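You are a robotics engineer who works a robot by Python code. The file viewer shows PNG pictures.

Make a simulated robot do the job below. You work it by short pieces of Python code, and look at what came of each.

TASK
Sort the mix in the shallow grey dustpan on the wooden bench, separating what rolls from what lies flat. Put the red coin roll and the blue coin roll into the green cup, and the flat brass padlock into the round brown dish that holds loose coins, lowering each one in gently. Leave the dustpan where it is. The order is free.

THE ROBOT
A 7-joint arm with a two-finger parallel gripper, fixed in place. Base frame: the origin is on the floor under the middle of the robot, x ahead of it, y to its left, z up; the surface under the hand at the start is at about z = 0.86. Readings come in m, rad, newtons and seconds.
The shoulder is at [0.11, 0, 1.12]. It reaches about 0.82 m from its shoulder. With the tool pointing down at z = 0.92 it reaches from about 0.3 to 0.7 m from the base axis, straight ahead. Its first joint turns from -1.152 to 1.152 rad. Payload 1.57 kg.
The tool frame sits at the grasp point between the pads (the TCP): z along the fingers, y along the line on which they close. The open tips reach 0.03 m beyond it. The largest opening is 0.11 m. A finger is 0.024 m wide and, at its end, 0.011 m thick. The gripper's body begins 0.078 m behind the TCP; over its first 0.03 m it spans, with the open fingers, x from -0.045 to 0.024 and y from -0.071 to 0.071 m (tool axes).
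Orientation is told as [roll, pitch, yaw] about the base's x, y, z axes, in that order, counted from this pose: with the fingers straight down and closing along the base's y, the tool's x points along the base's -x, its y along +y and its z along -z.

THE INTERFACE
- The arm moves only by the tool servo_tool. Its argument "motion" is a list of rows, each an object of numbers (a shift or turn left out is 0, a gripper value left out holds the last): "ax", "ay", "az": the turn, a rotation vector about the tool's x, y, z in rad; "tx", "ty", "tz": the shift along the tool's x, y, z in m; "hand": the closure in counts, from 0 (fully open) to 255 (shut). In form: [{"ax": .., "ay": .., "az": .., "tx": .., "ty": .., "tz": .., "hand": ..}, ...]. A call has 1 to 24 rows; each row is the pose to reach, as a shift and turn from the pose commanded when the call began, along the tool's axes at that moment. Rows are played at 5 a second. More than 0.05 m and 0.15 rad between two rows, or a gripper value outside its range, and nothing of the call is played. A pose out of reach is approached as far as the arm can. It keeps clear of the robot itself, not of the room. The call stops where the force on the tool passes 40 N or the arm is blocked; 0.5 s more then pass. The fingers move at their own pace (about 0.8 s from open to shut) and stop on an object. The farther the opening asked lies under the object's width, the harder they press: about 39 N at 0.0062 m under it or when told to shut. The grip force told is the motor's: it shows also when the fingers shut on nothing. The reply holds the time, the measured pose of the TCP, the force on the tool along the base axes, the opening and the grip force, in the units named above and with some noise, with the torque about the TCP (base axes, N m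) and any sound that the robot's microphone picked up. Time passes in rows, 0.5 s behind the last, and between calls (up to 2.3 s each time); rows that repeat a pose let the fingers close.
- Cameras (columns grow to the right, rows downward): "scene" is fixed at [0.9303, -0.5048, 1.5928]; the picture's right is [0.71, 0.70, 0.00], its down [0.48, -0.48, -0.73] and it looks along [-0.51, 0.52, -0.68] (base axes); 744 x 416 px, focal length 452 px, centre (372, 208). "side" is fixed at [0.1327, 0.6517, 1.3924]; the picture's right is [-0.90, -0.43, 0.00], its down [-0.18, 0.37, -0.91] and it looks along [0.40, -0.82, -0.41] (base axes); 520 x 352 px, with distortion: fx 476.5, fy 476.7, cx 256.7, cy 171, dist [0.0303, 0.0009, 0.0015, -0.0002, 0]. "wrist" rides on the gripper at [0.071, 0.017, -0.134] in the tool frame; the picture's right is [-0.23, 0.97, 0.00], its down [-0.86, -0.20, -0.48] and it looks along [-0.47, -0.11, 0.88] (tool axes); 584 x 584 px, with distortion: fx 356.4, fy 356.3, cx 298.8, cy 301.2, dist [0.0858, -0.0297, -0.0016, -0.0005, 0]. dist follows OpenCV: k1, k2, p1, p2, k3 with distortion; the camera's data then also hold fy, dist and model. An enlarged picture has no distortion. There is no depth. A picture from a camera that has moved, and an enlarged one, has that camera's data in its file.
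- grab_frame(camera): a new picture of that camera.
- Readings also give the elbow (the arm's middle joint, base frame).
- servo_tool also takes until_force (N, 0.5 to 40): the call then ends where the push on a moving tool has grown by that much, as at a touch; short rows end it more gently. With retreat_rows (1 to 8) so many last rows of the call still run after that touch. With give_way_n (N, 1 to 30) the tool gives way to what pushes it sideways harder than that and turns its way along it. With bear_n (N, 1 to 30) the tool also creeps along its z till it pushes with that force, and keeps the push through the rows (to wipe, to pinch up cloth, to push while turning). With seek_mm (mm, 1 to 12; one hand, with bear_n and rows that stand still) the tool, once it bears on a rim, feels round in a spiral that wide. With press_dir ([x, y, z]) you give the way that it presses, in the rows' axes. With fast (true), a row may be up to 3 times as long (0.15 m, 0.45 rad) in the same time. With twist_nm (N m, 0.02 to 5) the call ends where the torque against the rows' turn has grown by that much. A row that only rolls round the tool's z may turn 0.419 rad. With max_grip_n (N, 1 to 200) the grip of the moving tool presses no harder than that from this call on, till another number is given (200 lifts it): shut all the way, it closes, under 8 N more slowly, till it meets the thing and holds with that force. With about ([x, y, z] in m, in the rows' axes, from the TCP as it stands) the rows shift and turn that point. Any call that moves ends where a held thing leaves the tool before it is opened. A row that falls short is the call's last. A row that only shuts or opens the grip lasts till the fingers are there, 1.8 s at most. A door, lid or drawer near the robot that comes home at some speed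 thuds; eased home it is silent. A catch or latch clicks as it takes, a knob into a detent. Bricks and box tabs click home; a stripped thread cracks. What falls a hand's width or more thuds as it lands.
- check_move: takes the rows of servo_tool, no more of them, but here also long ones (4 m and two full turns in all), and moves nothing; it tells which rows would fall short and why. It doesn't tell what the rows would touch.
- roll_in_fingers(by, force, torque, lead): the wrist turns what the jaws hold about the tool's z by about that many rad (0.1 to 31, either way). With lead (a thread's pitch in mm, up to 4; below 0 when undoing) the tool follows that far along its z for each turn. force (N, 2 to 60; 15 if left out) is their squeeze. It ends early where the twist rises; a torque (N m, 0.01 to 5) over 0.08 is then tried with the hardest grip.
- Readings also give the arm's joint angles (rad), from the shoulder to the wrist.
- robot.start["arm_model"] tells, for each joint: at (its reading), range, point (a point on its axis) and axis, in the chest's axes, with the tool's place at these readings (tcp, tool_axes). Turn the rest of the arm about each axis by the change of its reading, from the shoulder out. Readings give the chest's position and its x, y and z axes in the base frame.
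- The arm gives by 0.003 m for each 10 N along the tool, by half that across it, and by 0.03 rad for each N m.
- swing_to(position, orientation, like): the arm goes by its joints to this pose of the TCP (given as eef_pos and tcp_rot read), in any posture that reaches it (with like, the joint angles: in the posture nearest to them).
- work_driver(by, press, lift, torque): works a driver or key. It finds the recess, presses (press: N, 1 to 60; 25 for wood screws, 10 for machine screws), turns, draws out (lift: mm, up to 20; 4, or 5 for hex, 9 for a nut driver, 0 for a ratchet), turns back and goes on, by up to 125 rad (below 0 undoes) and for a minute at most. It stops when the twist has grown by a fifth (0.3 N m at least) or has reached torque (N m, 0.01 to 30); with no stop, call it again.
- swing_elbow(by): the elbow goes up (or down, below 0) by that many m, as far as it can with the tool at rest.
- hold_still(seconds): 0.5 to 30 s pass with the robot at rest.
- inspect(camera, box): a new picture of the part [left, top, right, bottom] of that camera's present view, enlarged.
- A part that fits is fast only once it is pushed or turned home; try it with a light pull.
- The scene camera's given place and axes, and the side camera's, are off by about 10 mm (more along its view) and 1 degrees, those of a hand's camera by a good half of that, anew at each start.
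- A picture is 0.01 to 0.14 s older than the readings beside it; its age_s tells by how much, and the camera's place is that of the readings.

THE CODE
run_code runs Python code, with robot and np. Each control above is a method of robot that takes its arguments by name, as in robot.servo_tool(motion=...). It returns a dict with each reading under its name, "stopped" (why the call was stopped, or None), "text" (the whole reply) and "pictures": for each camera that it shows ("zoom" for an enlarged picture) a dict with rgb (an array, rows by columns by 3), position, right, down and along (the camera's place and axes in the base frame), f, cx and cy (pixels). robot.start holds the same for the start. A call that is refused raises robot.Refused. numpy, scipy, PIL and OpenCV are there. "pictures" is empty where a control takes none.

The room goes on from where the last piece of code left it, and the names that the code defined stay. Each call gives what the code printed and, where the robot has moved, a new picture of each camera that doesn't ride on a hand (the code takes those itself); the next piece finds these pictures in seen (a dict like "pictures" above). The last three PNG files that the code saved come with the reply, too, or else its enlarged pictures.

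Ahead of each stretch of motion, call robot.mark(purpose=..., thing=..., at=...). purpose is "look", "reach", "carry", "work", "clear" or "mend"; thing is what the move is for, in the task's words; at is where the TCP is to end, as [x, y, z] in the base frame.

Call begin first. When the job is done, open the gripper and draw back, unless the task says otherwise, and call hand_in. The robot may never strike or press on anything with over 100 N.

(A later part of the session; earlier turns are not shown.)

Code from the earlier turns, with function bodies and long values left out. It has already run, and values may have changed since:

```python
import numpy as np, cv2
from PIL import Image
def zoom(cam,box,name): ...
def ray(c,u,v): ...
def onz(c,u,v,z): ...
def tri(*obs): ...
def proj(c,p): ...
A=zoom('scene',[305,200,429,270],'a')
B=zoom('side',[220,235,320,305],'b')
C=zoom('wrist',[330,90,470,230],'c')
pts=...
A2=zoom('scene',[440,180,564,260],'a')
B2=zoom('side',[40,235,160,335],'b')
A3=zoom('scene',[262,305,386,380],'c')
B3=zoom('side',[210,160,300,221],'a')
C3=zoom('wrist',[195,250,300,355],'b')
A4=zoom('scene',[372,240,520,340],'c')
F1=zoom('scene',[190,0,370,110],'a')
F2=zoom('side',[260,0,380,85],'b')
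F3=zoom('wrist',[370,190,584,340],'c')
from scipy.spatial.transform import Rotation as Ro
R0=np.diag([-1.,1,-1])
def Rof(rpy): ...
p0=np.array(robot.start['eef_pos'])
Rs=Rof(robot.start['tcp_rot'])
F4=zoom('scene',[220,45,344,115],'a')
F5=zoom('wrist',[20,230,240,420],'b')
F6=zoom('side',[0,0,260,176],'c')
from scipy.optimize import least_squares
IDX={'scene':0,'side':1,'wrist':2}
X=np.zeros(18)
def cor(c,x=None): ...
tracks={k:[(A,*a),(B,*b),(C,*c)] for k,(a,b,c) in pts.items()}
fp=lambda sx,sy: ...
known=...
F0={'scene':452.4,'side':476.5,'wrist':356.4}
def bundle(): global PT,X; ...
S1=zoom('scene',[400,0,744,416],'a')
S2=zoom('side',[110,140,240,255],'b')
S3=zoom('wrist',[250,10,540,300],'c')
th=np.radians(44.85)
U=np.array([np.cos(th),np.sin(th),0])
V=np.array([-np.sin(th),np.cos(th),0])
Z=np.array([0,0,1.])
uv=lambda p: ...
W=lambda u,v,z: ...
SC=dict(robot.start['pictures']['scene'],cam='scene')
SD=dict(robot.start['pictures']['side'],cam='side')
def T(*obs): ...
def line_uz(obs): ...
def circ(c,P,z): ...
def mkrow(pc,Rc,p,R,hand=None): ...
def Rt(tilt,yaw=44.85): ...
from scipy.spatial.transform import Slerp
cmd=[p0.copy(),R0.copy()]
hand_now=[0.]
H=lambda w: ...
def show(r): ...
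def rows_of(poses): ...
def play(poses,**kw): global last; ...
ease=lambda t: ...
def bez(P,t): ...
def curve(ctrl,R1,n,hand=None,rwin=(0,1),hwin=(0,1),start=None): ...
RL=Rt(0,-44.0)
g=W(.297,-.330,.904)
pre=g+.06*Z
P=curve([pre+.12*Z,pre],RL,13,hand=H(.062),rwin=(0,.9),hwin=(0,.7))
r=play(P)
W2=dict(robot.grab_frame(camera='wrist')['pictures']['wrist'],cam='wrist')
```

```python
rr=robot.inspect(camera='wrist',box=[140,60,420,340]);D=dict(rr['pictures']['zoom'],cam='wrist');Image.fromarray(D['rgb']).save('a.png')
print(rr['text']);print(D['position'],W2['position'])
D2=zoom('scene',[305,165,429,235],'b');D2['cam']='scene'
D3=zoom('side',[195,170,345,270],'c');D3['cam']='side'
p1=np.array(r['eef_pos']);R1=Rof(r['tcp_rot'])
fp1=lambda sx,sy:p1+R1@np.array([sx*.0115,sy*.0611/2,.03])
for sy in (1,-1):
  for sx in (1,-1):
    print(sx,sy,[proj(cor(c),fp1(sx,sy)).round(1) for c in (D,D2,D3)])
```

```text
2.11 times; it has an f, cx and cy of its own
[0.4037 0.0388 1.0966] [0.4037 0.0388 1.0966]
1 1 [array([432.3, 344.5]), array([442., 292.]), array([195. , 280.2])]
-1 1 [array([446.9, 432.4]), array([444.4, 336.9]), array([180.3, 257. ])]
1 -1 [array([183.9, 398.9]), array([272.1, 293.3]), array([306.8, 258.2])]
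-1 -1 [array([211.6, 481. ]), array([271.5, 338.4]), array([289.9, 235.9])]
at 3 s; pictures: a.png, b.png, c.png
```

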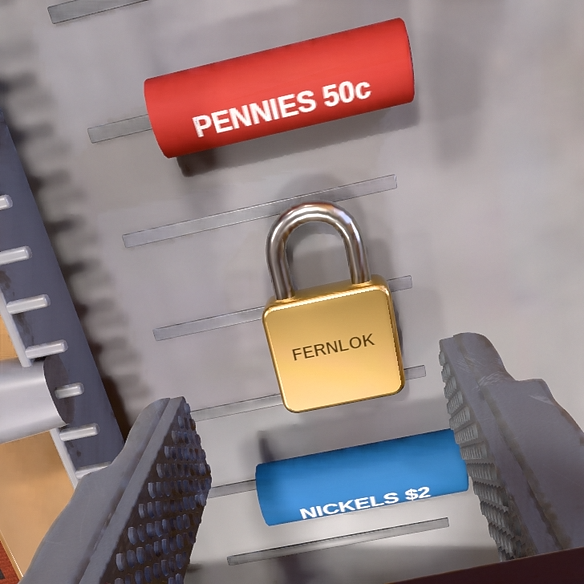

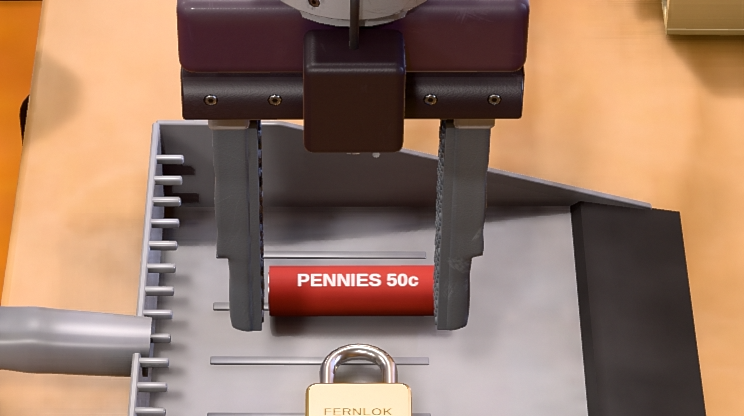

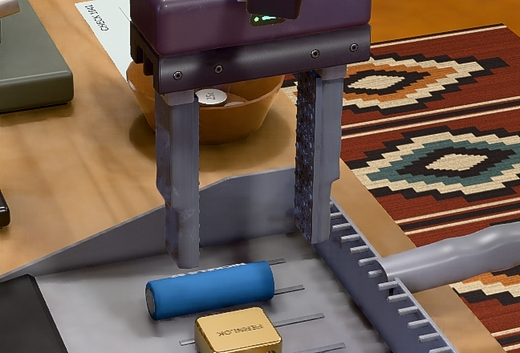

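```python
for k,q in {'r2b':(89,135),'r3b':(124,241),'r4b':(155,333),'r3f':(396,181),'r4f':(411,282),'r5f':(425,370),'locktop':(334,348),'red':(280,88)}.items(): tracks[k].append((D,*q))
tracks['r7b']=[(D,229,561),(B,297,46)]
tracks['r7f']=[(D,448,522),(A,435,393),(C,171,580)]
tracks['r1b']=[(D,50,15),(A,217,46)]
fp1=lambda sx,sy:p1+R1@np.array([sx*.0115,sy*.062/2,.03])
known+=[(D2,436,330,fp1(-1,1),.4),(D2,262,330,fp1(-1,-1),.4),(D3,199,267,fp1(1,1),.6),(D3,311,245,fp1(1,-1),.6),(D3,295,225,fp1(-1,-1),.8),(D,440,340,fp1(1,1),1.5),(D,183,397,fp1(1,-1),1.5)]
bundle()
for k in PT:print(k,uv(PT[k]))
zt=PT['locktop'][2]
print('lock edges',[uv(onz(cor(D),*q,zt)) for q in ((263,317),(283,402),(390,296),(403,382),(278,303),(375,284),(298,412),(392,394))])
print('shackle',uv(onz(cor(D),312,201,zt-.007)))
for k,P in (('red',[(154,118),(411,60)]),('blue',[(260,495),(465,460)])):print(k,[uv(onz(cor(D),*q,PT[k][2])) for q in P])
for z in (.89,.895,.9):
    print(z,circ(A3,[(191,220),(365,53),(538,190),(375,365),(240,115),(500,290)],z),circ(B3,[(124,178),(250,118),(387,175),(255,235),(170,133),(340,219)],z),circ(C3,[(108,290),(285,125),(488,300),(320,457),(165,168),(440,408)],z))
print('dish floor',circ(A3,[(256,260),(485,245),(365,153),(290,335),(460,315),(290,185)],PT['c1'][2]-.002),circ(C3,[(189,220),(432,260),(320,353),(270,138),(225,315),(400,325)],PT['c1'][2]-.002))
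print('shelf low edge',line_uz([(F6,263,74),(SC,688,415),(SC,467,0)]))
```

```text
cost 17.10645970639283 172
[[-0.0045 -0.0041 -0.0185 -0.0032  0.0138 -0.0111]
 [-0.0013 -0.0048 -0.0049  0.0026 -0.0037 -0.0064]
 [-0.0011  0.0085 -0.0058  0.007   0.0141 -0.0039]]
r2b [ 0.3545 -0.0121  0.8638] [0.0006 0.0007 0.001 ]
r3b [ 0.3759 -0.0332  0.8637] [0.0006 0.0007 0.001 ]
r4b [ 0.3971 -0.054   0.8632] [0.0006 0.0007 0.001 ]
r5b [ 0.4185 -0.0758  0.8633] [0.0007 0.0008 0.001 ]
r6b [ 0.4398 -0.0969  0.8633] [0.0008 0.0008 0.0011]
r3f [0.4359 0.0267 0.8639] [0.0005 0.0006 0.001 ]
r4f [0.4573 0.0055 0.864 ] [0.0005 0.0006 0.001 ]
r5f [ 0.4784 -0.0156  0.8638] [0.0006 0.0006 0.001 ]
red [0.3948 0.0286 0.8727] [0.0005 0.0006 0.001 ]
blue [ 0.48   -0.0564  0.8729] [0.0007 0.0008 0.001 ]
locktop [ 0.4465 -0.0226  0.8774] [0.0005 0.0006 0.001 ]
c1 [ 0.5684 -0.2534  0.8637] [0.0013 0.0011 0.002 ]
c2 [ 0.5679 -0.2801  0.8636] [0.0014 0.0011 0.0021]
c3 [ 0.5942 -0.2892  0.8645] [0.0013 0.0011 0.0017]
c4 [ 0.6098 -0.2671  0.8634] [0.0014 0.0012 0.0021]
c5 [ 0.5941 -0.2451  0.8633] [0.0013 0.0011 0.0021]
cup [0.6482 0.1944 0.9484] [0.0014 0.0014 0.0013]
r7b [ 0.4609 -0.1174  0.8639] [0.001  0.0019 0.0023]
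r7f [ 0.5207 -0.058   0.8637] [0.0007 0.0007 0.0012]
r1b [0.3334 0.0092 0.8641] [0.0009 0.0007 0.0018]
r2b [ 0.2428 -0.2586  0.8638]
r3b [ 0.2431 -0.2887  0.8637]
r4b [ 0.2434 -0.3184  0.8632]
r5b [ 0.2433 -0.3489  0.8633]
r6b [ 0.2435 -0.3788  0.8633]
r3f [ 0.3279 -0.2885  0.8639]
r4f [ 0.328  -0.3186  0.864 ]
r5f [ 0.3282 -0.3485  0.8638]
red [ 0.3001 -0.2581  0.8727]
blue [ 0.3005 -0.3784  0.8729]
locktop [ 0.3006 -0.3309  0.8774]
c1 [ 0.2243 -0.5805  0.8637]
c2 [ 0.2051 -0.5991  0.8636]
c3 [ 0.2174 -0.6241  0.8645]
c4 [ 0.2439 -0.6194  0.8634]
c5 [ 0.2483 -0.5927  0.8633]
cup [ 0.5966 -0.3193  0.9484]
r7b [ 0.244  -0.4083  0.8639]
r7f [ 0.3282 -0.4083  0.8637]
r1b [ 0.2429 -0.2286  0.8641]
lock edges [array([ 0.2812, -0.3168,  0.8774]), array([ 0.2809, -0.3448,  0.8774]), array([ 0.3202, -0.3183,  0.8774]), array([ 0.3198, -0.346 ,  0.8774]), array([ 0.2867, -0.3135,  0.8774]), array([ 0.3164, -0.3139,  0.8774]), array([ 0.2848, -0.3491,  0.8774]), array([ 0.3157, -0.3492,  0.8774])]
shackle [ 0.3026 -0.2882  0.8704]
red [array([ 0.2645, -0.2582,  0.8727]), array([ 0.3361, -0.2587,  0.8727])]
blue [array([ 0.2645, -0.3785,  0.8729]), array([ 0.3364, -0.3797,  0.8729])]
0.89 (array([ 0.5859, -0.266 ]), np.float64(0.0546)) (array([ 0.5917, -0.2746]), np.float64(0.0548)) (array([ 0.5883, -0.2679]), np.float64(0.0551))
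0.895 (array([ 0.5883, -0.2677]), np.float64(0.0542)) (array([ 0.5872, -0.2655]), np.float64(0.0543)) (array([ 0.5858, -0.2666]), np.float64(0.0546))
0.9 (array([ 0.5907, -0.2694]), np.float64(0.0538)) (array([ 0.5827, -0.2563]), np.float64(0.0537)) (array([ 0.5833, -0.2653]), np.float64(0.054))
dish floor (array([ 0.5872, -0.2671]), np.float64(0.0371)) (array([ 0.5859, -0.2666]), np.float64(0.0373))
shelf low edge [0.50375563 1.30858419]
at 3 s; pictures: none, as the robot has not moved
```

```python
RL=Rt(0,-45.6)
g=W(.3005,-.328,.899)
robot.mark(purpose='reach',thing='flat brass padlock',at=g.round(4).tolist())
r=play(curve([g+.03*Z,g],RL,6,rwin=(0,.6)))
if not r['stopped'] and abs(r['eef_pos'][2]-.8978)<.002:
    r=play([(g,RL,255.)],max_grip_n=25)
G1=zoom('wrist',[170,130,430,390],'a')
G2=zoom('scene',[305,200,429,270],'b')
G3=zoom('side',[220,235,320,305],'c')
```

```text
{'stopped': None, 'clock': 4.8, 'eef_pos': [0.4435, -0.0213, 0.8964], 'tcp_rot': [-0.004, 0.0, -0.795], 'ft_force': [0.1, 0.5, -0.1], 'ft_torque': [0.03, 0.0, 0.0], 'gripper_width': 0.0611, 'grasp_force': 0.1, 'joint angles': [-0.103, 0.703, -0.033, 2.143, 0.066, 0.298, 0.81], 'elbow': [0.3459, 0.0238, 1.3563]}
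uv [ 0.2994 -0.3279  0.8964]
err [-0.0009 -0.0007 -0.0026] [-0.0028  0.0029  0.0009]
{'stopped': None, 'clock': 6.2, 'eef_pos': [0.4438, -0.0214, 0.8965], 'tcp_rot': [-0.001, -0.002, -0.799], 'ft_force': [0.5, -0.9, -1.0], 'ft_torque': [0.03, -0.03, -0.02], 'gripper_width': 0.0396, 'grasp_force': 22.7, 'joint angles': [-0.103, 0.703, -0.033, 2.142, 0.068, 0.298, 0.812], 'elbow': [0.3459, 0.0238, 1.3563]}
uv [ 0.2995 -0.3282  0.8965]
  > mean force: [0.02, 0.11, 0.19]
err [-0.0006 -0.0008 -0.0025] [-0.0021 -0.0007 -0.0031]
at 6 s; pictures: scene, side, a.png, b.png, c.png
```

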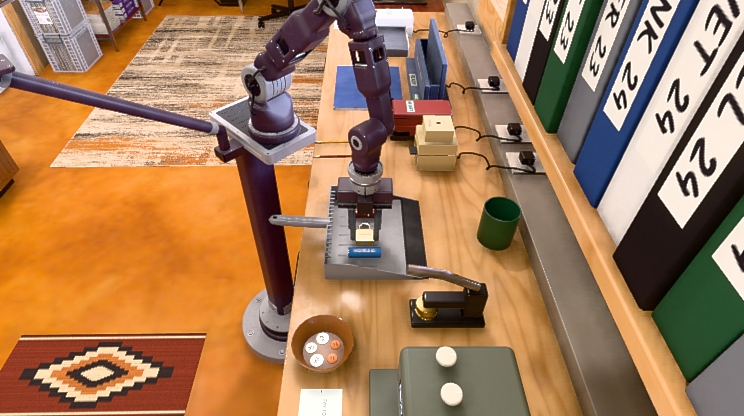

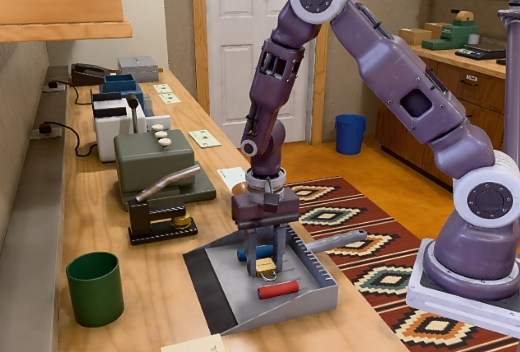

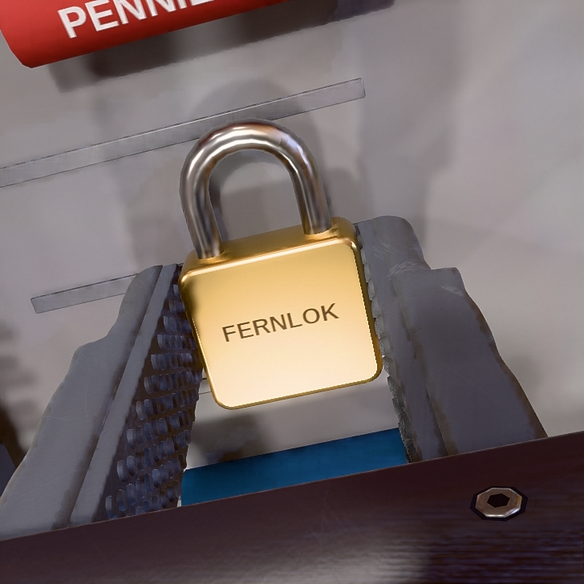

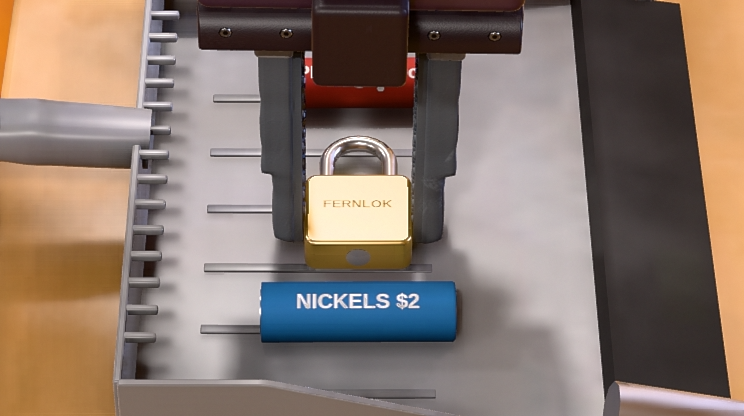

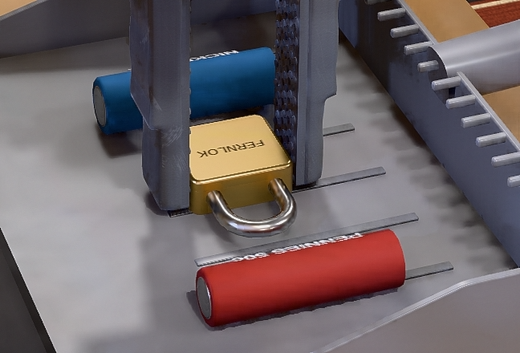

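```python
cmd[0]=np.array([.44365,-.02135,.8965])
dish=np.array([.587,-.2668,0])
d_end=dish-.005*V+.897*Z
robot.mark(purpose='carry',thing='flat brass padlock',at=d_end.round(4).tolist())
pre=d_end+.035*Z
P=curve([cmd[0]+.15*Z,pre+.11*Z,pre],RL,15)
print(np.array([uv(q[0]) for q in P]))
print(robot.check_move(motion=rows_of(P))['text'])
r=play(P)
G1=zoom('wrist',[150,130,450,430],'a');G1['cam']='wrist'
G2=zoom('scene',[262,305,386,380],'b');G2['cam']='scene'
G3=zoom('side',[200,150,310,225],'c');G3['cam']='side'
def overlay(c,name,circles):
    im=c['rgb'].copy();cc=cor(c)
    for ctr,rad in circles:
        for a in np.linspace(0,2*np.pi,48):
            q=proj(cc,ctr+rad*np.array([np.cos(a),np.sin(a),0]));cv2.circle(im,(int(round(q[0])),int(round(q[1]))),1,(255,0,255),-1)
    Image.fromarray(im).save(name+'.png')
overlay(G1,'a',[(dish+.8945*Z,.0545),(dish+.863*Z,.037)])
```

```text
[[ 0.2994 -0.3282  0.9022]
 [ 0.299  -0.3299  0.9173]
 [ 0.2973 -0.3365  0.9383]
 [ 0.2936 -0.3509  0.9614]
 [ 0.2875 -0.3747  0.9829]
 [ 0.2791 -0.4077  0.9996]
 [ 0.2691 -0.4472  1.0096]
 [ 0.2584 -0.489   1.0119]
 [ 0.2483 -0.5284  1.0068]
 [ 0.2399 -0.5614  0.9954]
 [ 0.2338 -0.5853  0.9799]
 [ 0.2302 -0.5997  0.9628]
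 [ 0.2285 -0.6062  0.9473]
 [ 0.228  -0.608   0.9362]
 [ 0.228  -0.6081  0.932 ]]
every row is in reach
{'stopped': None, 'clock': 9.6, 'eef_pos': [0.5932, -0.2682, 0.9345], 'tcp_rot': [-0.001, -0.002, -0.8], 'ft_force': [-0.5, -0.8, -0.8], 'ft_torque': [-0.02, 0.03, 0.02], 'gripper_width': 0.0396, 'grasp_force': 22.7, 'joint angles': [0.449, 1.117, 0.073, 0.867, -0.075, 1.161, 0.412], 'elbow': [0.3959, -0.1338, 1.2446]}
uv [ 0.2314 -0.6085  0.9345]
err [0.0027 0.0021 0.0025] [-0.0021 -0.0007 -0.0041]
at 10 s; pictures: scene, side, b.png, c.png, a.png
```

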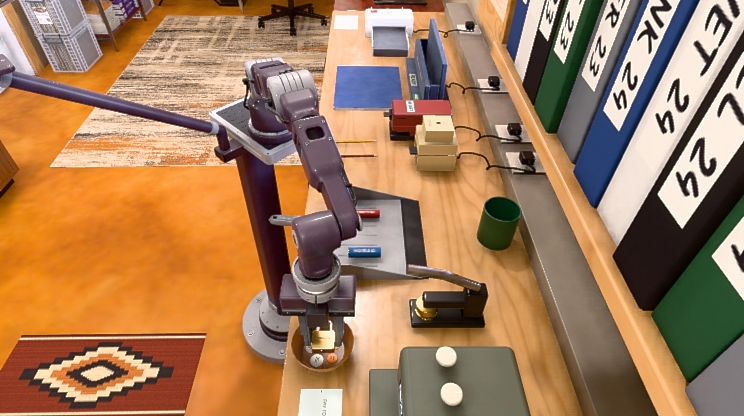

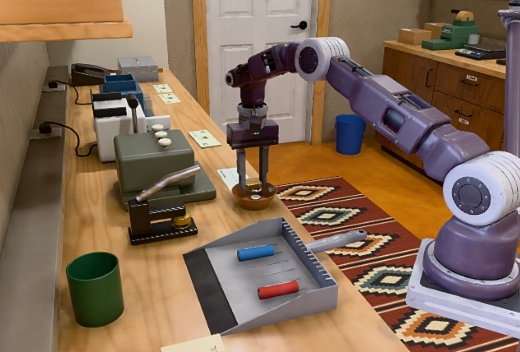

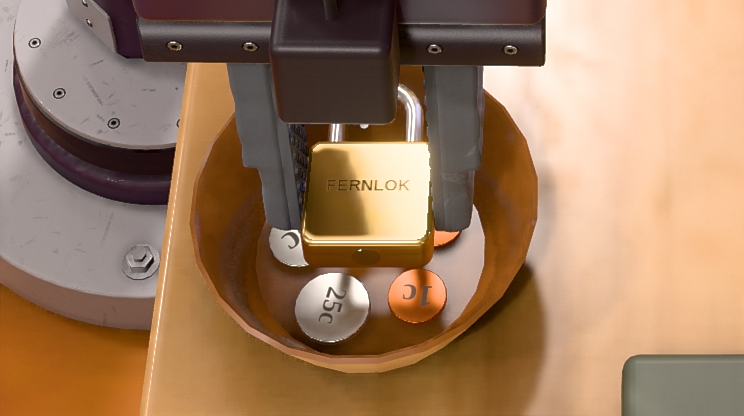

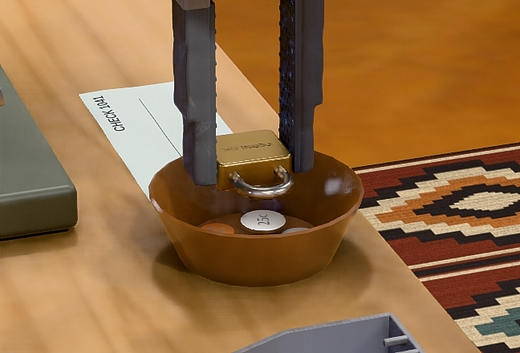

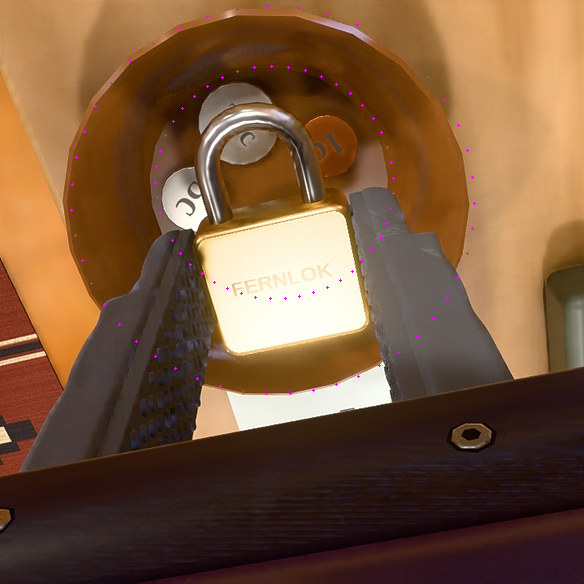

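```python
def sync(): cmd[0]=np.array(last['eef_pos'])
sync()
tg=W(.2268,-.6087,0)
zs=[.930,.925,.920,.915,.910,.906,.903,.901,.8995,.898,.8968,.8956,.8944,.8932]
P=[]
for i,z in enumerate(zs):
    f=min(1,(i+1)/4);p=cmd[0]*(1-f)+tg*f;p[2]=z;P.append((p,RL,None))
r=play(P,until_force=2.0)
G1=zoom('wrist',[150,130,450,430],'a');G1['cam']='wrist'
G2=zoom('scene',[262,305,386,380],'b');G2['cam']='scene'
G3=zoom('side',[200,150,310,225],'c');G3['cam']='side'
```

```text
{'stopped': "stopped in row 10: the force on the tool changed by as much as was asked; the commanded pose now lies on the row's line, as far along as the tool got", 'clock': 12.1, 'eef_pos': [0.5882, -0.2721, 0.8998], 'tcp_rot': [-0.002, -0.002, -0.799], 'ft_force': [-0.3, 0.7, -0.7], 'ft_torque': [-0.02, 0.03, 0.01], 'gripper_width': 0.0396, 'grasp_force': 22.4, 'joint angles': [0.456, 1.166, 0.065, 0.901, -0.07, 1.079, 0.401], 'elbow': [0.3993, -0.1397, 1.2274]}
uv [ 0.2251 -0.6077  0.8998]
  > stopped in row 10: the force on the tool changed by as much as was asked; the commanded pose now lies on the row's line, as far along as the tool got
err [-0.0019 -0.0005  0.0066] [-0.0028  0.     -0.0031]
at 12 s; pictures: scene, side, a.png, b.png, c.png
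```

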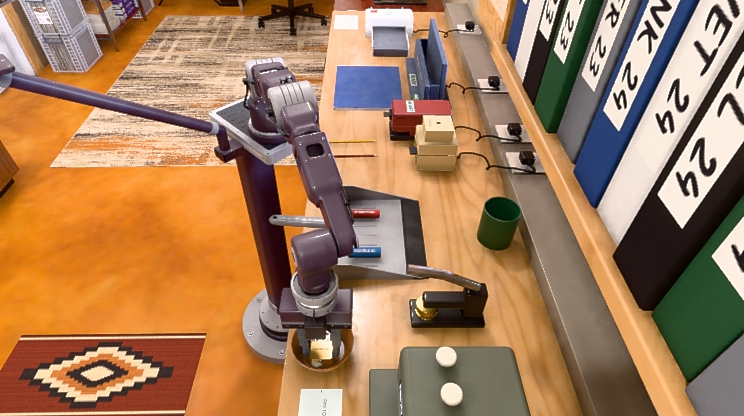

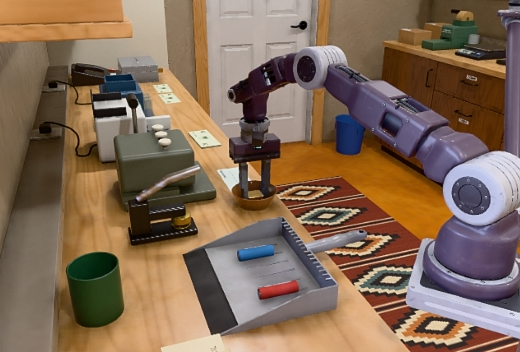

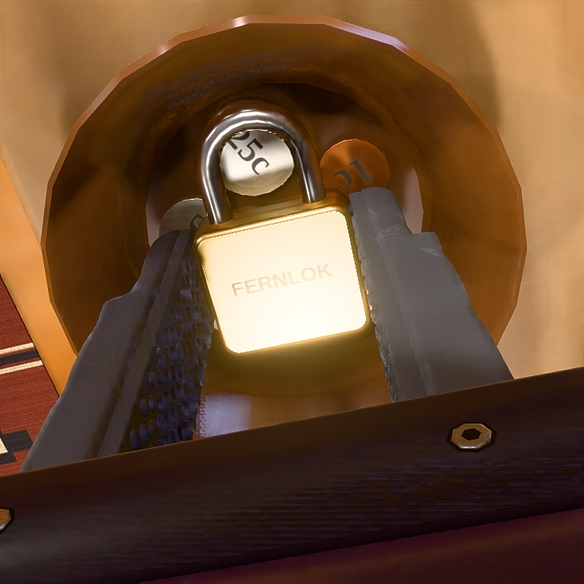

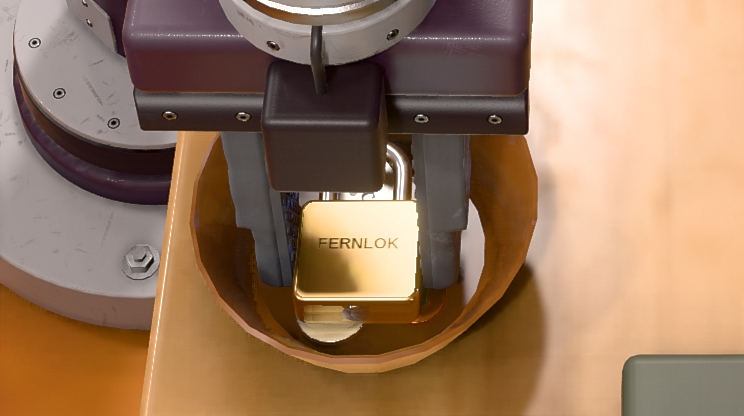

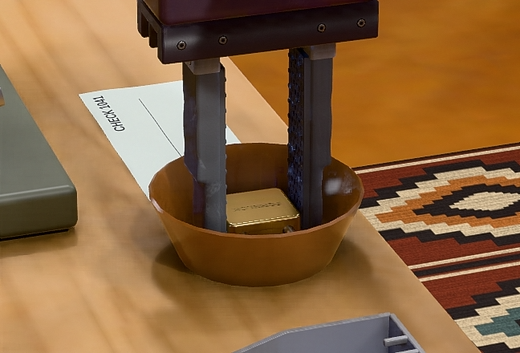

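```python
am=robot.start['arm_model'];chest=np.array(robot.start['chest position'])
def fk(q):
    Rm=np.eye(3);t=np.zeros(3);pts_=[];axs=[]
    for i in range(7):
        p=np.array(am['point'][i]);a=np.array(am['axis'][i]);a=a/np.linalg.norm(a)
        pts_.append(Rm@p+t+chest);axs.append(Rm@a)
        Q=Ro.from_rotvec(a*(q[i]-am['at'][i])).as_matrix()
        t=t+Rm@(p-Q@p);Rm=Rm@Q
    return Rm@np.array(am['tcp'])+t+chest,Rm@R0,np.array(pts_),np.array(axs)
tcp,Rk,J,ax=fk(last['joint angles']);print(tcp,last['eef_pos'])
for cam,box,n in (('side',[205,30,345,130],'a'),('scene',[230,170,430,310],'b')):
    c=zoom(cam,box,n);c['cam']=cam;cc=cor(c);im=c['rgb'].copy()
    for p,rad in ((J[5],.04),(J[5]+.046*ax[5],.04),(J[4],.05),(J[3],.06)):
        q=proj(cc,p);cv2.circle(im,(int(q[0]),int(q[1])),int(rad*cc['f']/((p-cc['position'])@cc['along'])),(0,255,0),1)
    Image.fromarray(im).save(n+'.png')
for z in (.945,.948,.951):
    print(z,'outer',circ(A2,[(279,135),(355,86),(474,165),(395,218),(310,186),(440,112)],z),circ(B2,[(140,125),(255,59),(325,95),(205,162),(290,136),(180,79)],z))
    print(z,'inner',circ(A2,[(286,136),(356,91),(467,165),(394,212),(314,182),(436,116)],z),circ(B2,[(146,124),(254,63),(319,96),(206,157),(287,133),(183,82)],z))
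SH=zoom('scene',[500,120,700,300],'c');SH['cam']='scene'
```

```text
[ 0.58619289 -0.2708334   0.89943507] [0.5882, -0.2721, 0.8998]
0.945 outer (array([0.6458, 0.1992]), np.float64(0.0397)) (array([0.6534, 0.1894]), np.float64(0.0399))
0.945 inner (array([0.6457, 0.1992]), np.float64(0.0366)) (array([0.6533, 0.1894]), np.float64(0.0368))
0.948 outer (array([0.6471, 0.196 ]), np.float64(0.0396)) (array([0.6499, 0.1925]), np.float64(0.0396))
0.948 inner (array([0.6471, 0.196 ]), np.float64(0.0364)) (array([0.6499, 0.1925]), np.float64(0.0366))
0.951 outer (array([0.6484, 0.1928]), np.float64(0.0394)) (array([0.6465, 0.1955]), np.float64(0.0393))
0.951 inner (array([0.6484, 0.1928]), np.float64(0.0363)) (array([0.6464, 0.1956]), np.float64(0.0363))
at 12 s; pictures: a.png, b.png, c.png
```

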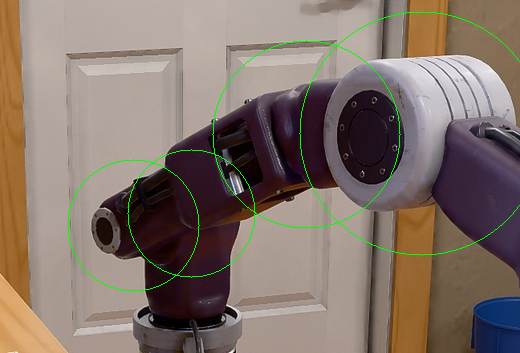

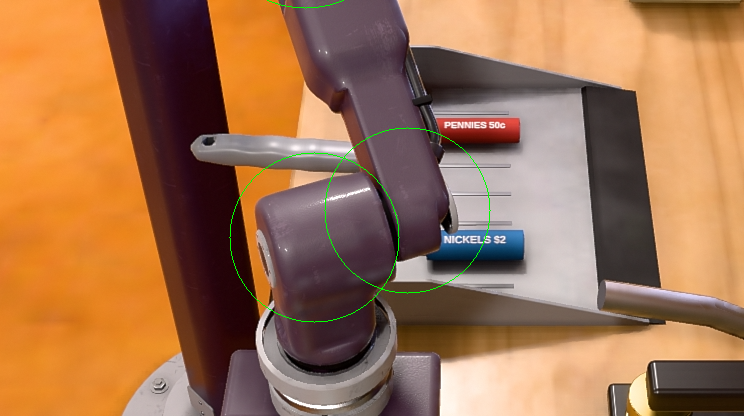

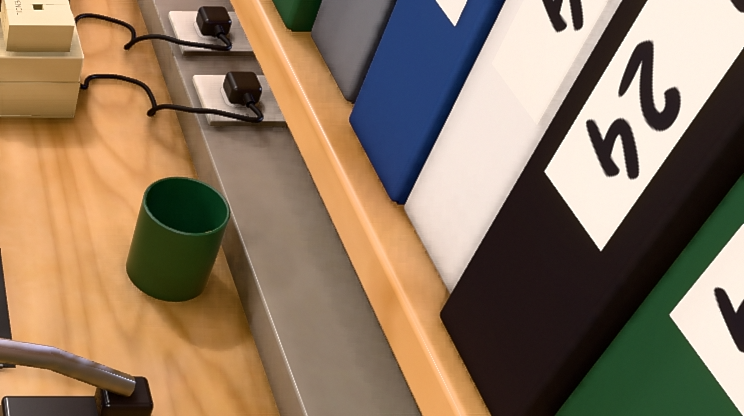

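```python
CUP=np.array([.648,.194,.95]);RI=.0364;CF=.864;FLOOR=.863
def grasp_pose(uc,v,al,zc=.8652):
    R=Rt(al);return W(uc,v,zc)-R@np.array([-.012,0,.03]),R
def cyl(c,a,rad,L=.07,n=24,m=15):
    e1=np.cross(a,[.3,.5,.8]);e1/=np.linalg.norm(e1);e2=np.cross(a,e1)
    return np.array([c+a*s+rad*(np.cos(t)*e1+np.sin(t)*e2) for s in np.linspace(-L/2,L/2,m) for t in np.linspace(0,2*np.pi,n,endpoint=False)])
def fingers(w):
    return np.array([[x,sy*(w/2+(.011 if z>-.002 else .017)),z] for z in np.arange(.03,-.078,-.001) for x in (-.012,.012) for sy in (1,-1)])
def wall(Pw):
    m=Pw[:,2]<CUP[2]+.001
    return (RI-np.linalg.norm(Pw[m,:2]-CUP[:2],axis=1)).min() if m.any() else .05
for al in (55,60):
  for uc in (.319,.323):
    for rad in (.0106,.0095):
        pg,Rg=grasp_pose(uc,0,al);c_t=Rg.T@(W(.3005,0,FLOOR+rad)-pg);a_t=Rg.T@U
        Rl=cyl(c_t,a_t,rad);Fg=fingers(2*rad+.004)
        for be in (10,15,20,25,30):
            R=Rt(-be);z=CF-(Rl@R.T)[:,2].min();foot=R@(c_t-.035*a_t);ok=[]
            for du in np.arange(-.03,.03,.001):
                p=CUP+du*U-foot;p[2]=z
                ok.append((du,wall(Rl@R.T+p),wall(Fg@R.T+p)))
            ok=np.array(ok);gd=ok[(ok[:,1]>0)&(ok[:,2]>0),0]
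            print(al,uc,rad,be,'tcpz',round(z,4),'foot range',gd.min().round(3),gd.max().round(3),'best',ok[:,1:].min(1).max().round(4))
```

```text
55 0.319 0.0106 10 tcpz 0.9408 foot range -0.02 -0.004 best 0.0042
55 0.319 0.0106 15 tcpz 0.9409 foot range -0.013 0.001 best 0.004
55 0.319 0.0106 20 tcpz 0.9403 foot range -0.005 0.005 best 0.0032
55 0.319 0.0106 25 tcpz 0.9392 foot range 0.004 0.01 best 0.002
55 0.319 0.0106 30 tcpz 0.9375 foot range 0.013 0.014 best 0.0005
55 0.319 0.0095 10 tcpz 0.9408 foot range -0.02 -0.002 best 0.0052
55 0.319 0.0095 15 tcpz 0.9409 foot range -0.013 0.003 best 0.005
55 0.319 0.0095 20 tcpz 0.9403 foot range -0.005 0.007 best 0.0042
55 0.319 0.0095 25 tcpz 0.9392 foot range 0.003 0.012 best 0.0029
55 0.319 0.0095 30 tcpz 0.9375 foot range 0.013 0.016 best 0.0013
55 0.323 0.0106 10 tcpz 0.9445 foot range -0.022 -0.006 best 0.0043
55 0.323 0.0106 15 tcpz 0.9446 foot range -0.015 0.0 best 0.0042
55 0.323 0.0106 20 tcpz 0.9442 foot range -0.007 0.004 best 0.0034
55 0.323 0.0106 25 tcpz 0.9431 foot range 0.001 0.009 best 0.0026
55 0.323 0.0106 30 tcpz 0.9414 foot range 0.01 0.014 best 0.0013
55 0.323 0.0095 10 tcpz 0.9445 foot range -0.023 -0.003 best 0.0053
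55 0.323 0.0095 15 tcpz 0.9446 foot range -0.015 0.002 best 0.0052
55 0.323 0.0095 20 tcpz 0.9442 foot range -0.008 0.006 best 0.0044
55 0.323 0.0095 25 tcpz 0.9431 foot range 0.001 0.011 best 0.0034
55 0.323 0.0095 30 tcpz 0.9414 foot range 0.01 0.016 best 0.0021
60 0.319 0.0106 10 tcpz 0.9425 foot range -0.016 0.0 best 0.0042
60 0.319 0.0106 15 tcpz 0.9421 foot range -0.009 0.005 best 0.004
60 0.319 0.0106 20 tcpz 0.9412 foot range -0.001 0.01 best 0.0032
60 0.319 0.0106 25 tcpz 0.9396 foot range 0.008 0.014 best 0.002
60 0.319 0.0106 30 tcpz 0.9375 foot range 0.018 0.019 best 0.0005
60 0.319 0.0095 10 tcpz 0.9425 foot range -0.017 0.003 best 0.0052
60 0.319 0.0095 15 tcpz 0.9421 foot range -0.009 0.007 best 0.005
60 0.319 0.0095 20 tcpz 0.9412 foot range -0.001 0.012 best 0.0041
60 0.319 0.0095 25 tcpz 0.9396 foot range 0.008 0.016 best 0.0028
60 0.319 0.0095 30 tcpz 0.9375 foot range 0.017 0.021 best 0.0013
60 0.323 0.0106 10 tcpz 0.9462 foot range -0.018 -0.001 best 0.0043
60 0.323 0.0106 15 tcpz 0.946 foot range -0.011 0.004 best 0.0045
60 0.323 0.0106 20 tcpz 0.9451 foot range -0.003 0.009 best 0.0037
60 0.323 0.0106 25 tcpz 0.9436 foot range 0.006 0.014 best 0.0025
60 0.323 0.0106 30 tcpz 0.9415 foot range 0.015 0.019 best 0.0013
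60 0.323 0.0095 10 tcpz 0.9462 foot range -0.019 0.001 best 0.0053
60 0.323 0.0095 15 tcpz 0.946 foot range -0.011 0.006 best 0.0054
60 0.323 0.0095 20 tcpz 0.9451 foot range -0.003 0.011 best 0.0046
60 0.323 0.0095 25 tcpz 0.9436 foot range 0.005 0.016 best 0.0034
60 0.323 0.0095 30 tcpz 0.9415 foot range 0.015 0.021 best 0.0022
at 12 s; pictures: none, as the robot has not moved
```

```python
lim=np.array(am['range'])
def ik(p,R,q0):
    q0=np.array(q0,float)
    def f(q):
        t,Rm,_,_=fk(q);return np.r_[(t-p)*100,Ro.from_matrix(Rm@R.T).as_rotvec()*30,(q-q0)*.1,q[2]*.05]
    return least_squares(f,np.clip(q0,lim[:,0]+1e-3,lim[:,1]-1e-3),bounds=(lim[:,0],lim[:,1])).x
def boxpts(lo,hi,st=.012):
    return np.stack(np.meshgrid(*[np.linspace(a,b,max(2,int((b-a)/st)+1)) for a,b in zip(lo,hi)]),-1).reshape(-1,3)
BODY=np.r_[boxpts([-.026,-.062,-.16],[.026,.062,-.078]),boxpts([-.045,-.02,-.125],[0,.02,-.078]),boxpts([.02,-.01,-.165],[.095,.045,-.115])]
def dbox(P,lo,hi):
    Q=np.c_[P@U,P@V,P[:,2]];return np.linalg.norm(np.maximum(0,np.maximum(np.array(lo)-Q,Q-np.array(hi))),axis=1)
OBS={'shelf':([.50,-1.5,1.305],[1,1,2]),'emb':([.365,-.54,.8],[.53,-.51,1.015]),'mach':([.33,-.9,.8],[.58,-.62,.99]),'cream':([.43,-.09,.8],[.56,.1,.98]),'cup':([.556,-.36,.8],[.637,-.279,.95]),'back':([.09,-.44,.8],[.232,-.2,.925]),'side':([.22,-.441,.8],[.33,-.435,.906]),'side2':([.22,-.202,.8],[.33,-.196,.906]),'bench':([.15,-1,.8],[1,1,.863])}
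def clear(P,extra=None,w=.046,verbose=False):
    q=last['joint angles'];best={k:(9,0) for k in OBS}
    Tl=np.r_[BODY,fingers(w)[::3]] if extra is None else np.r_[BODY,fingers(w)[::3],extra]
    for i,(p,R,*_) in enumerate(P):
        q=ik(p,R,q);t,_,J,ax=fk(q);Pw=Tl@R.T+p
        caps=[(np.linspace(J[5],p-.16*R[:,2],5),.035),(np.linspace(J[5]-.01*ax[5],J[5]+.05*ax[5],4),.034),(np.linspace(J[5]+.046*ax[5],J[4],8),.036),(np.linspace(J[4],J[3],4),.055)]
        for k,b in OBS.items():
            d=min([dbox(Pw,*b).min()]+[dbox(c,*b).min()-rad for c,rad in caps])
            if d<best[k][0]:best[k]=(round(float(d),3),i)
        if verbose:print(i,uv(p),q.round(2),np.linalg.norm(t-p).round(4))
    print(best)
def steps(P):
    Q=[tuple(cmd)]+list(P)
    print('max step',max(np.linalg.norm(a[0]-b[0]) for a,b in zip(Q,Q[1:])).round(4),max(Ro.from_matrix(a[1].T@b[1]).magnitude() for a,b in zip(Q,Q[1:])))
gB,RB=grasp_pose(.322,-.3785,55)
preB=gB+.04*Z
cmd[1]=RL.copy()
n=22
P=curve([cmd[0]+.2*Z+.002*U,preB+.12*Z-.03*U,preB],RB,n,rwin=(.14,1.0))
# even turning pace, fingers stay at the release opening
sl=Slerp([0,1],Ro.from_matrix([RL,RB]))
def trap(t,a=.2):
    t=float(np.clip(t,0,1));k=1/(1-a)
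    return k*t*t/(2*a) if t<a else (1-k*(1-t)**2/(2*a) if t>1-a else k*(t-a/2))
P=[(q[0],sl(trap(((i+1)/n-.2)/.78)).as_matrix(),None) for i,q in enumerate(P)]
steps(P);clear(P,verbose=True)
print(robot.check_move(motion=rows_of(P+[(gB,RB,None)]))['text'])
```

```text
max step 0.0255 0.1305351608280621
0 [ 0.2252 -0.6077  0.9034] [ 0.46  1.17  0.06  0.88 -0.07  1.1   0.39] 0.0
1 [ 0.2254 -0.6074  0.9134] [ 0.45  1.15  0.06  0.88 -0.06  1.12  0.39] 0.0
2 [ 0.226  -0.606   0.9283] [ 0.45  1.12  0.05  0.88 -0.05  1.14  0.39] 0.0
3 [ 0.2274 -0.6028  0.9466] [ 0.44  1.09  0.05  0.88 -0.05  1.17  0.39] 0.0
4 [ 0.2298 -0.5969  0.9662] [ 0.43  1.04  0.04  0.9  -0.04  1.2   0.39] 0.0
5 [ 0.2335 -0.5876  0.9857] [ 0.42  1.01  0.04  0.9  -0.05  1.26  0.38] 0.0
6 [ 0.2386 -0.5746  1.0032] [ 0.39  0.99  0.05  0.88 -0.07  1.35  0.35] 0.0
7 [ 0.2451 -0.5581  1.0178] [ 0.35  0.98  0.05  0.85 -0.1   1.45  0.29] 0.0
8 [ 0.253  -0.5384  1.0284] [ 0.31  0.97  0.06  0.85 -0.14  1.53  0.24] 0.0
9 [ 0.2621 -0.5164  1.0345] [ 0.25  0.96  0.06  0.88 -0.16  1.58  0.19] 0.0
10 [ 0.2719 -0.4931  1.036 ] [ 0.2   0.94  0.06  0.93 -0.19  1.62  0.15] 0.0
11 [ 0.2821 -0.4699  1.0331] [ 0.14  0.94  0.06  0.98 -0.22  1.64  0.11] 0.0
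12 [ 0.2923 -0.4479  1.0262] [ 0.07  0.95  0.06  1.03 -0.24  1.65  0.07] 0.0
13 [ 0.302  -0.4282  1.016 ] [ 0.02  0.97  0.07  1.07 -0.27  1.66  0.03] 0.0
14 [ 0.3109 -0.4116  1.0035] [-0.04  1.    0.08  1.09 -0.29  1.68 -0.01] 0.0
15 [ 0.3188 -0.3986  0.9897] [-0.09  1.05  0.08  1.09 -0.33  1.69 -0.06] 0.0
16 [ 0.3254 -0.3893  0.9754] [-0.13  1.1   0.09  1.08 -0.36  1.71 -0.12] 0.0
17 [ 0.3307 -0.3834  0.9618] [-0.17  1.16  0.09  1.06 -0.4   1.74 -0.19] 0.0
18 [ 0.3347 -0.3802  0.9499] [-0.2   1.21  0.1   1.04 -0.44  1.75 -0.26] 0.0
19 [ 0.3375 -0.3789  0.9405] [-0.22  1.25  0.09  1.02 -0.47  1.76 -0.31] 0.0
20 [ 0.3391 -0.3785  0.9344] [-0.24  1.27  0.09  1.01 -0.48  1.76 -0.34] 0.0
21 [ 0.3397 -0.3785  0.9322] [-0.24  1.28  0.08  1.   -0.47  1.76 -0.35] 0.0
{'shelf': (0.071, 12), 'emb': (0.042, 15), 'mach': (0.043, 1), 'cream': (0.208, 21), 'cup': (0.07, 21), 'back': (0.069, 17), 'side': (0.023, 21), 'side2': (0.139, 20), 'bench': (0.01, 0)}
every row is in reach
at 12 s; pictures: scene, side
```

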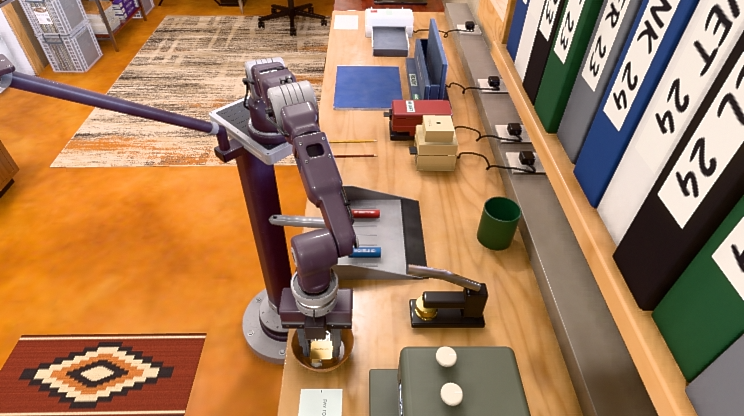

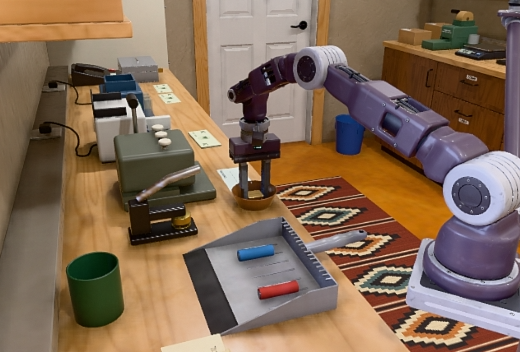

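```python
robot.mark(purpose='clear',thing='flat brass padlock',at=cmd[0].round(4).tolist())
r=play([(cmd[0].copy(),RL,H(.0455))])
if r['gripper_width']>.042 and not r['stopped']:
    robot.mark(purpose='reach',thing='blue coin roll',at=gB.round(4).tolist())
    r=play(P)
W3=dict(robot.grab_frame(camera='wrist')['pictures']['wrist'],cam='wrist')
G1=zoom('wrist',[150,130,450,430],'a');G1['cam']='wrist'
G2=zoom('scene',[250,190,560,380],'b');G2['cam']='scene'
G3=zoom('side',[170,190,320,305],'c');G3['cam']='side'
```

```text
{'stopped': None, 'clock': 12.8, 'eef_pos': [0.5882, -0.2721, 0.8997], 'tcp_rot': [-0.002, -0.002, -0.799], 'ft_force': [0.5, 0.7, 0.3], 'ft_torque': [0.04, 0.0, 0.01], 'gripper_width': 0.0453, 'grasp_force': 0.1, 'joint angles': [0.454, 1.166, 0.065, 0.901, -0.07, 1.079, 0.403], 'elbow': [0.3993, -0.1397, 1.2274]}
uv [ 0.2251 -0.6077  0.8997]
  > mean force: [0.59, 0.09, -0.15]
err [ 0.      0.     -0.0001] [-0.0028  0.     -0.0031]
{'stopped': None, 'clock': 17.5, 'eef_pos': [0.507, -0.031, 0.9319], 'tcp_rot': [0.004, 0.957, 0.785], 'ft_force': [-1.0, -0.3, 0.4], 'ft_torque': [-0.01, -0.03, -0.01], 'gripper_width': 0.0453, 'grasp_force': 0.1, 'joint angles': [-0.175, 1.262, 0.234, 1.045, -0.574, 1.785, -0.264], 'elbow': [0.4323, 0.0644, 1.1963]}
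uv [ 0.3376 -0.3795  0.9319]
err [-0.0008 -0.0022 -0.0003] [ 0.0037 -0.0005 -0.0011]
at 17 s; pictures: scene, side, a.png, b.png, c.png
```

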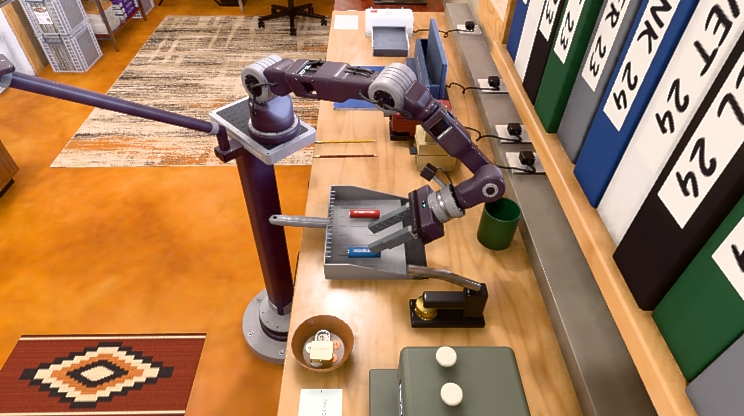

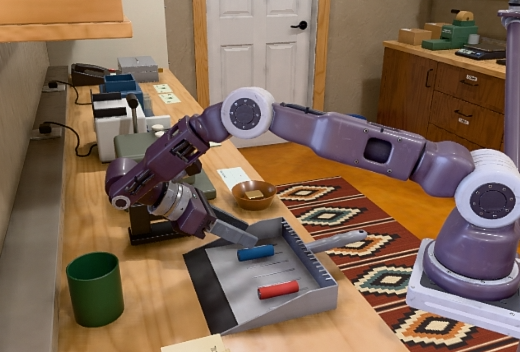

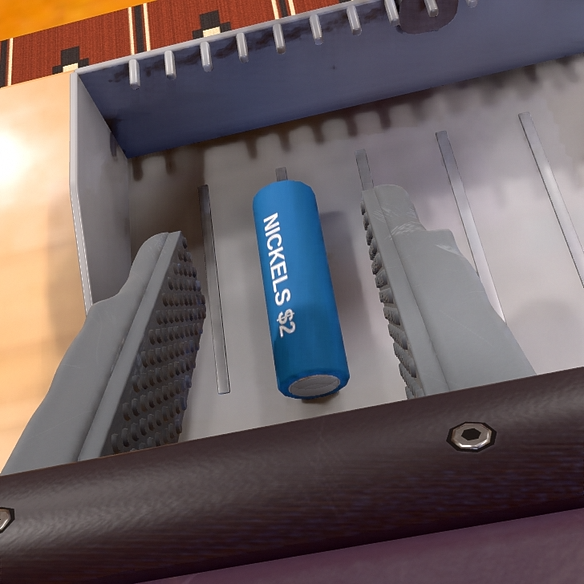

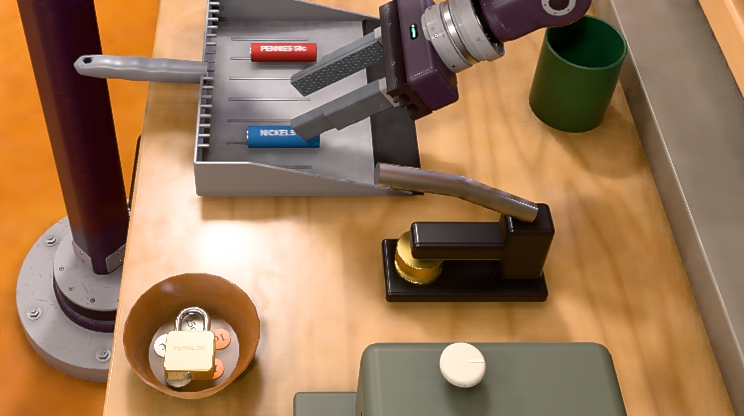

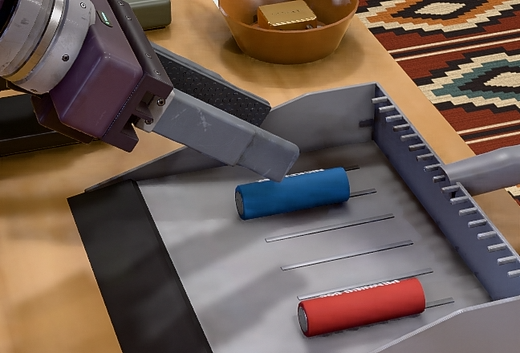

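```python
obs={'r7b':(203,185),'r7f':(223,392),'r6b':(281,168),'r5b':(362,150),'r4b':(441,132),'r3b':(524,114)}
for k,q in obs.items():print(k,proj(cor(G1),PT[k]).round(1),q,uv(onz(cor(G1),*q,PT[k][2]))-uv(PT[k]))
for k,q in obs.items():tracks[k].append((G1,*q))
bundle()
print('near end',uv(onz(cor(G1),314,385,.8735)),'far top',uv(onz(cor(G1),283,181,.884)))
for k in ('blue','red','cup','r6b','r5f'):print(k,uv(PT[k]))
pm=np.array(last['eef_pos']);Rm=Rof(last['tcp_rot'])
for sx in (1,-1):print(proj(cor(G3),pm+Rm@[sx*.012,.0336,.03]))
```

```text
r7b [208.  185.4] (203, 185) [-0.0008 -0.0019  0.    ]
r7f [230.1 392.7] (223, 392) [-0.0007 -0.0023  0.    ]
r6b [285.  168.2] (281, 168) [-0.0006 -0.0015  0.    ]
r5b [364.4 149.9] (362, 150) [-0.0003 -0.0008  0.    ]
r4b [447.1 131.8] (441, 132) [-0.0006 -0.002   0.    ]
r3b [529.1 111.8] (524, 114) [ 0.0004 -0.0019  0.    ]
cost 22.337484501563225 184
[[-0.0026 -0.0058 -0.0197 -0.0053  0.0119 -0.0147]
 [ 0.0017 -0.0032 -0.0054  0.0047 -0.0074 -0.0058]
 [-0.0004  0.0085 -0.0064  0.0043  0.0138 -0.0084]]
r2b [ 0.3549 -0.0126  0.8634] [0.0005 0.0006 0.0009]
r3b [ 0.3766 -0.0339  0.8631] [0.0005 0.0006 0.0008]
r4b [ 0.3979 -0.0549  0.8629] [0.0005 0.0006 0.0008]
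r5b [ 0.4192 -0.076   0.8632] [0.0005 0.0006 0.0008]
r6b [ 0.4408 -0.0973  0.8632] [0.0005 0.0007 0.0008]
r3f [0.4364 0.0266 0.8638] [0.0005 0.0005 0.0009]
r4f [0.4578 0.0053 0.8639] [0.0005 0.0005 0.0009]
r5f [ 0.4791 -0.0157  0.8638] [0.0005 0.0006 0.0009]
red [0.3951 0.0283 0.8724] [0.0005 0.0006 0.0009]
blue [ 0.4807 -0.0565  0.8729] [0.0006 0.0008 0.0009]
locktop [ 0.4472 -0.0229  0.8773] [0.0005 0.0005 0.0009]
c1 [ 0.5702 -0.2535  0.8644] [0.0012 0.0011 0.0019]
c2 [ 0.5698 -0.2803  0.8643] [0.0012 0.0011 0.002 ]
c3 [ 0.596  -0.2892  0.8651] [0.0011 0.0011 0.0015]
c4 [ 0.6116 -0.267   0.8642] [0.0012 0.0012 0.002 ]
c5 [ 0.5958 -0.2451  0.864 ] [0.0012 0.0011 0.002 ]
cup [0.6479 0.1951 0.9488] [0.0013 0.0013 0.0012]
r7b [ 0.4622 -0.1184  0.8635] [0.0005 0.001  0.0011]
r7f [ 0.5219 -0.0584  0.8642] [0.0004 0.0006 0.0009]
r1b [0.3336 0.0086 0.8636] [0.0008 0.0007 0.0017]
near end [ 0.336  -0.3799  0.8735] far top [ 0.2667 -0.3785  0.884 ]
blue [ 0.301  -0.3791  0.8729]
red [ 0.3001 -0.2586  0.8724]
cup [ 0.5969 -0.3186  0.9488]
r6b [ 0.2438 -0.3799  0.8632]
r5f [ 0.3286 -0.349   0.8638]
[302.46883915 152.19881915]
[280.75112144 183.84315011]
at 17 s; pictures: none, as the robot has not moved
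```

```python
sync()
gB,RB=grasp_pose(.322,-.3797,55,.8655)
r=play(curve([gB+.02*Z,gB],RB,5))
if not r['stopped'] and abs(r['eef_pos'][2]-gB[2])<.0015 and r['ft_force'][2]<3:
    r=play([(gB,RB,255.)],max_grip_n=200)
G1=zoom('wrist',[150,100,450,400],'a');G1['cam']='wrist'
G2=zoom('scene',[315,205,439,275],'b');G2['cam']='scene'
G3=zoom('side',[200,220,300,290],'c');G3['cam']='side'
```

```text
{'stopped': None, 'clock': 18.7, 'eef_pos': [0.5077, -0.0267, 0.8943], 'tcp_rot': [0.002, 0.957, 0.782], 'ft_force': [-0.1, 0.3, 0.6], 'ft_torque': [-0.03, 0.0, -0.01], 'gripper_width': 0.0453, 'grasp_force': 0.1, 'joint angles': [-0.183, 1.356, 0.232, 0.983, -0.583, 1.756, -0.25], 'elbow': [0.4375, 0.0686, 1.1668]}
uv [ 0.3411 -0.377   0.8943]
err [-0.0009  0.0029  0.0018] [ 0.0029 -0.0013 -0.0024]
at 19 s; pictures: scene, side, a.png, b.png, c.png
```

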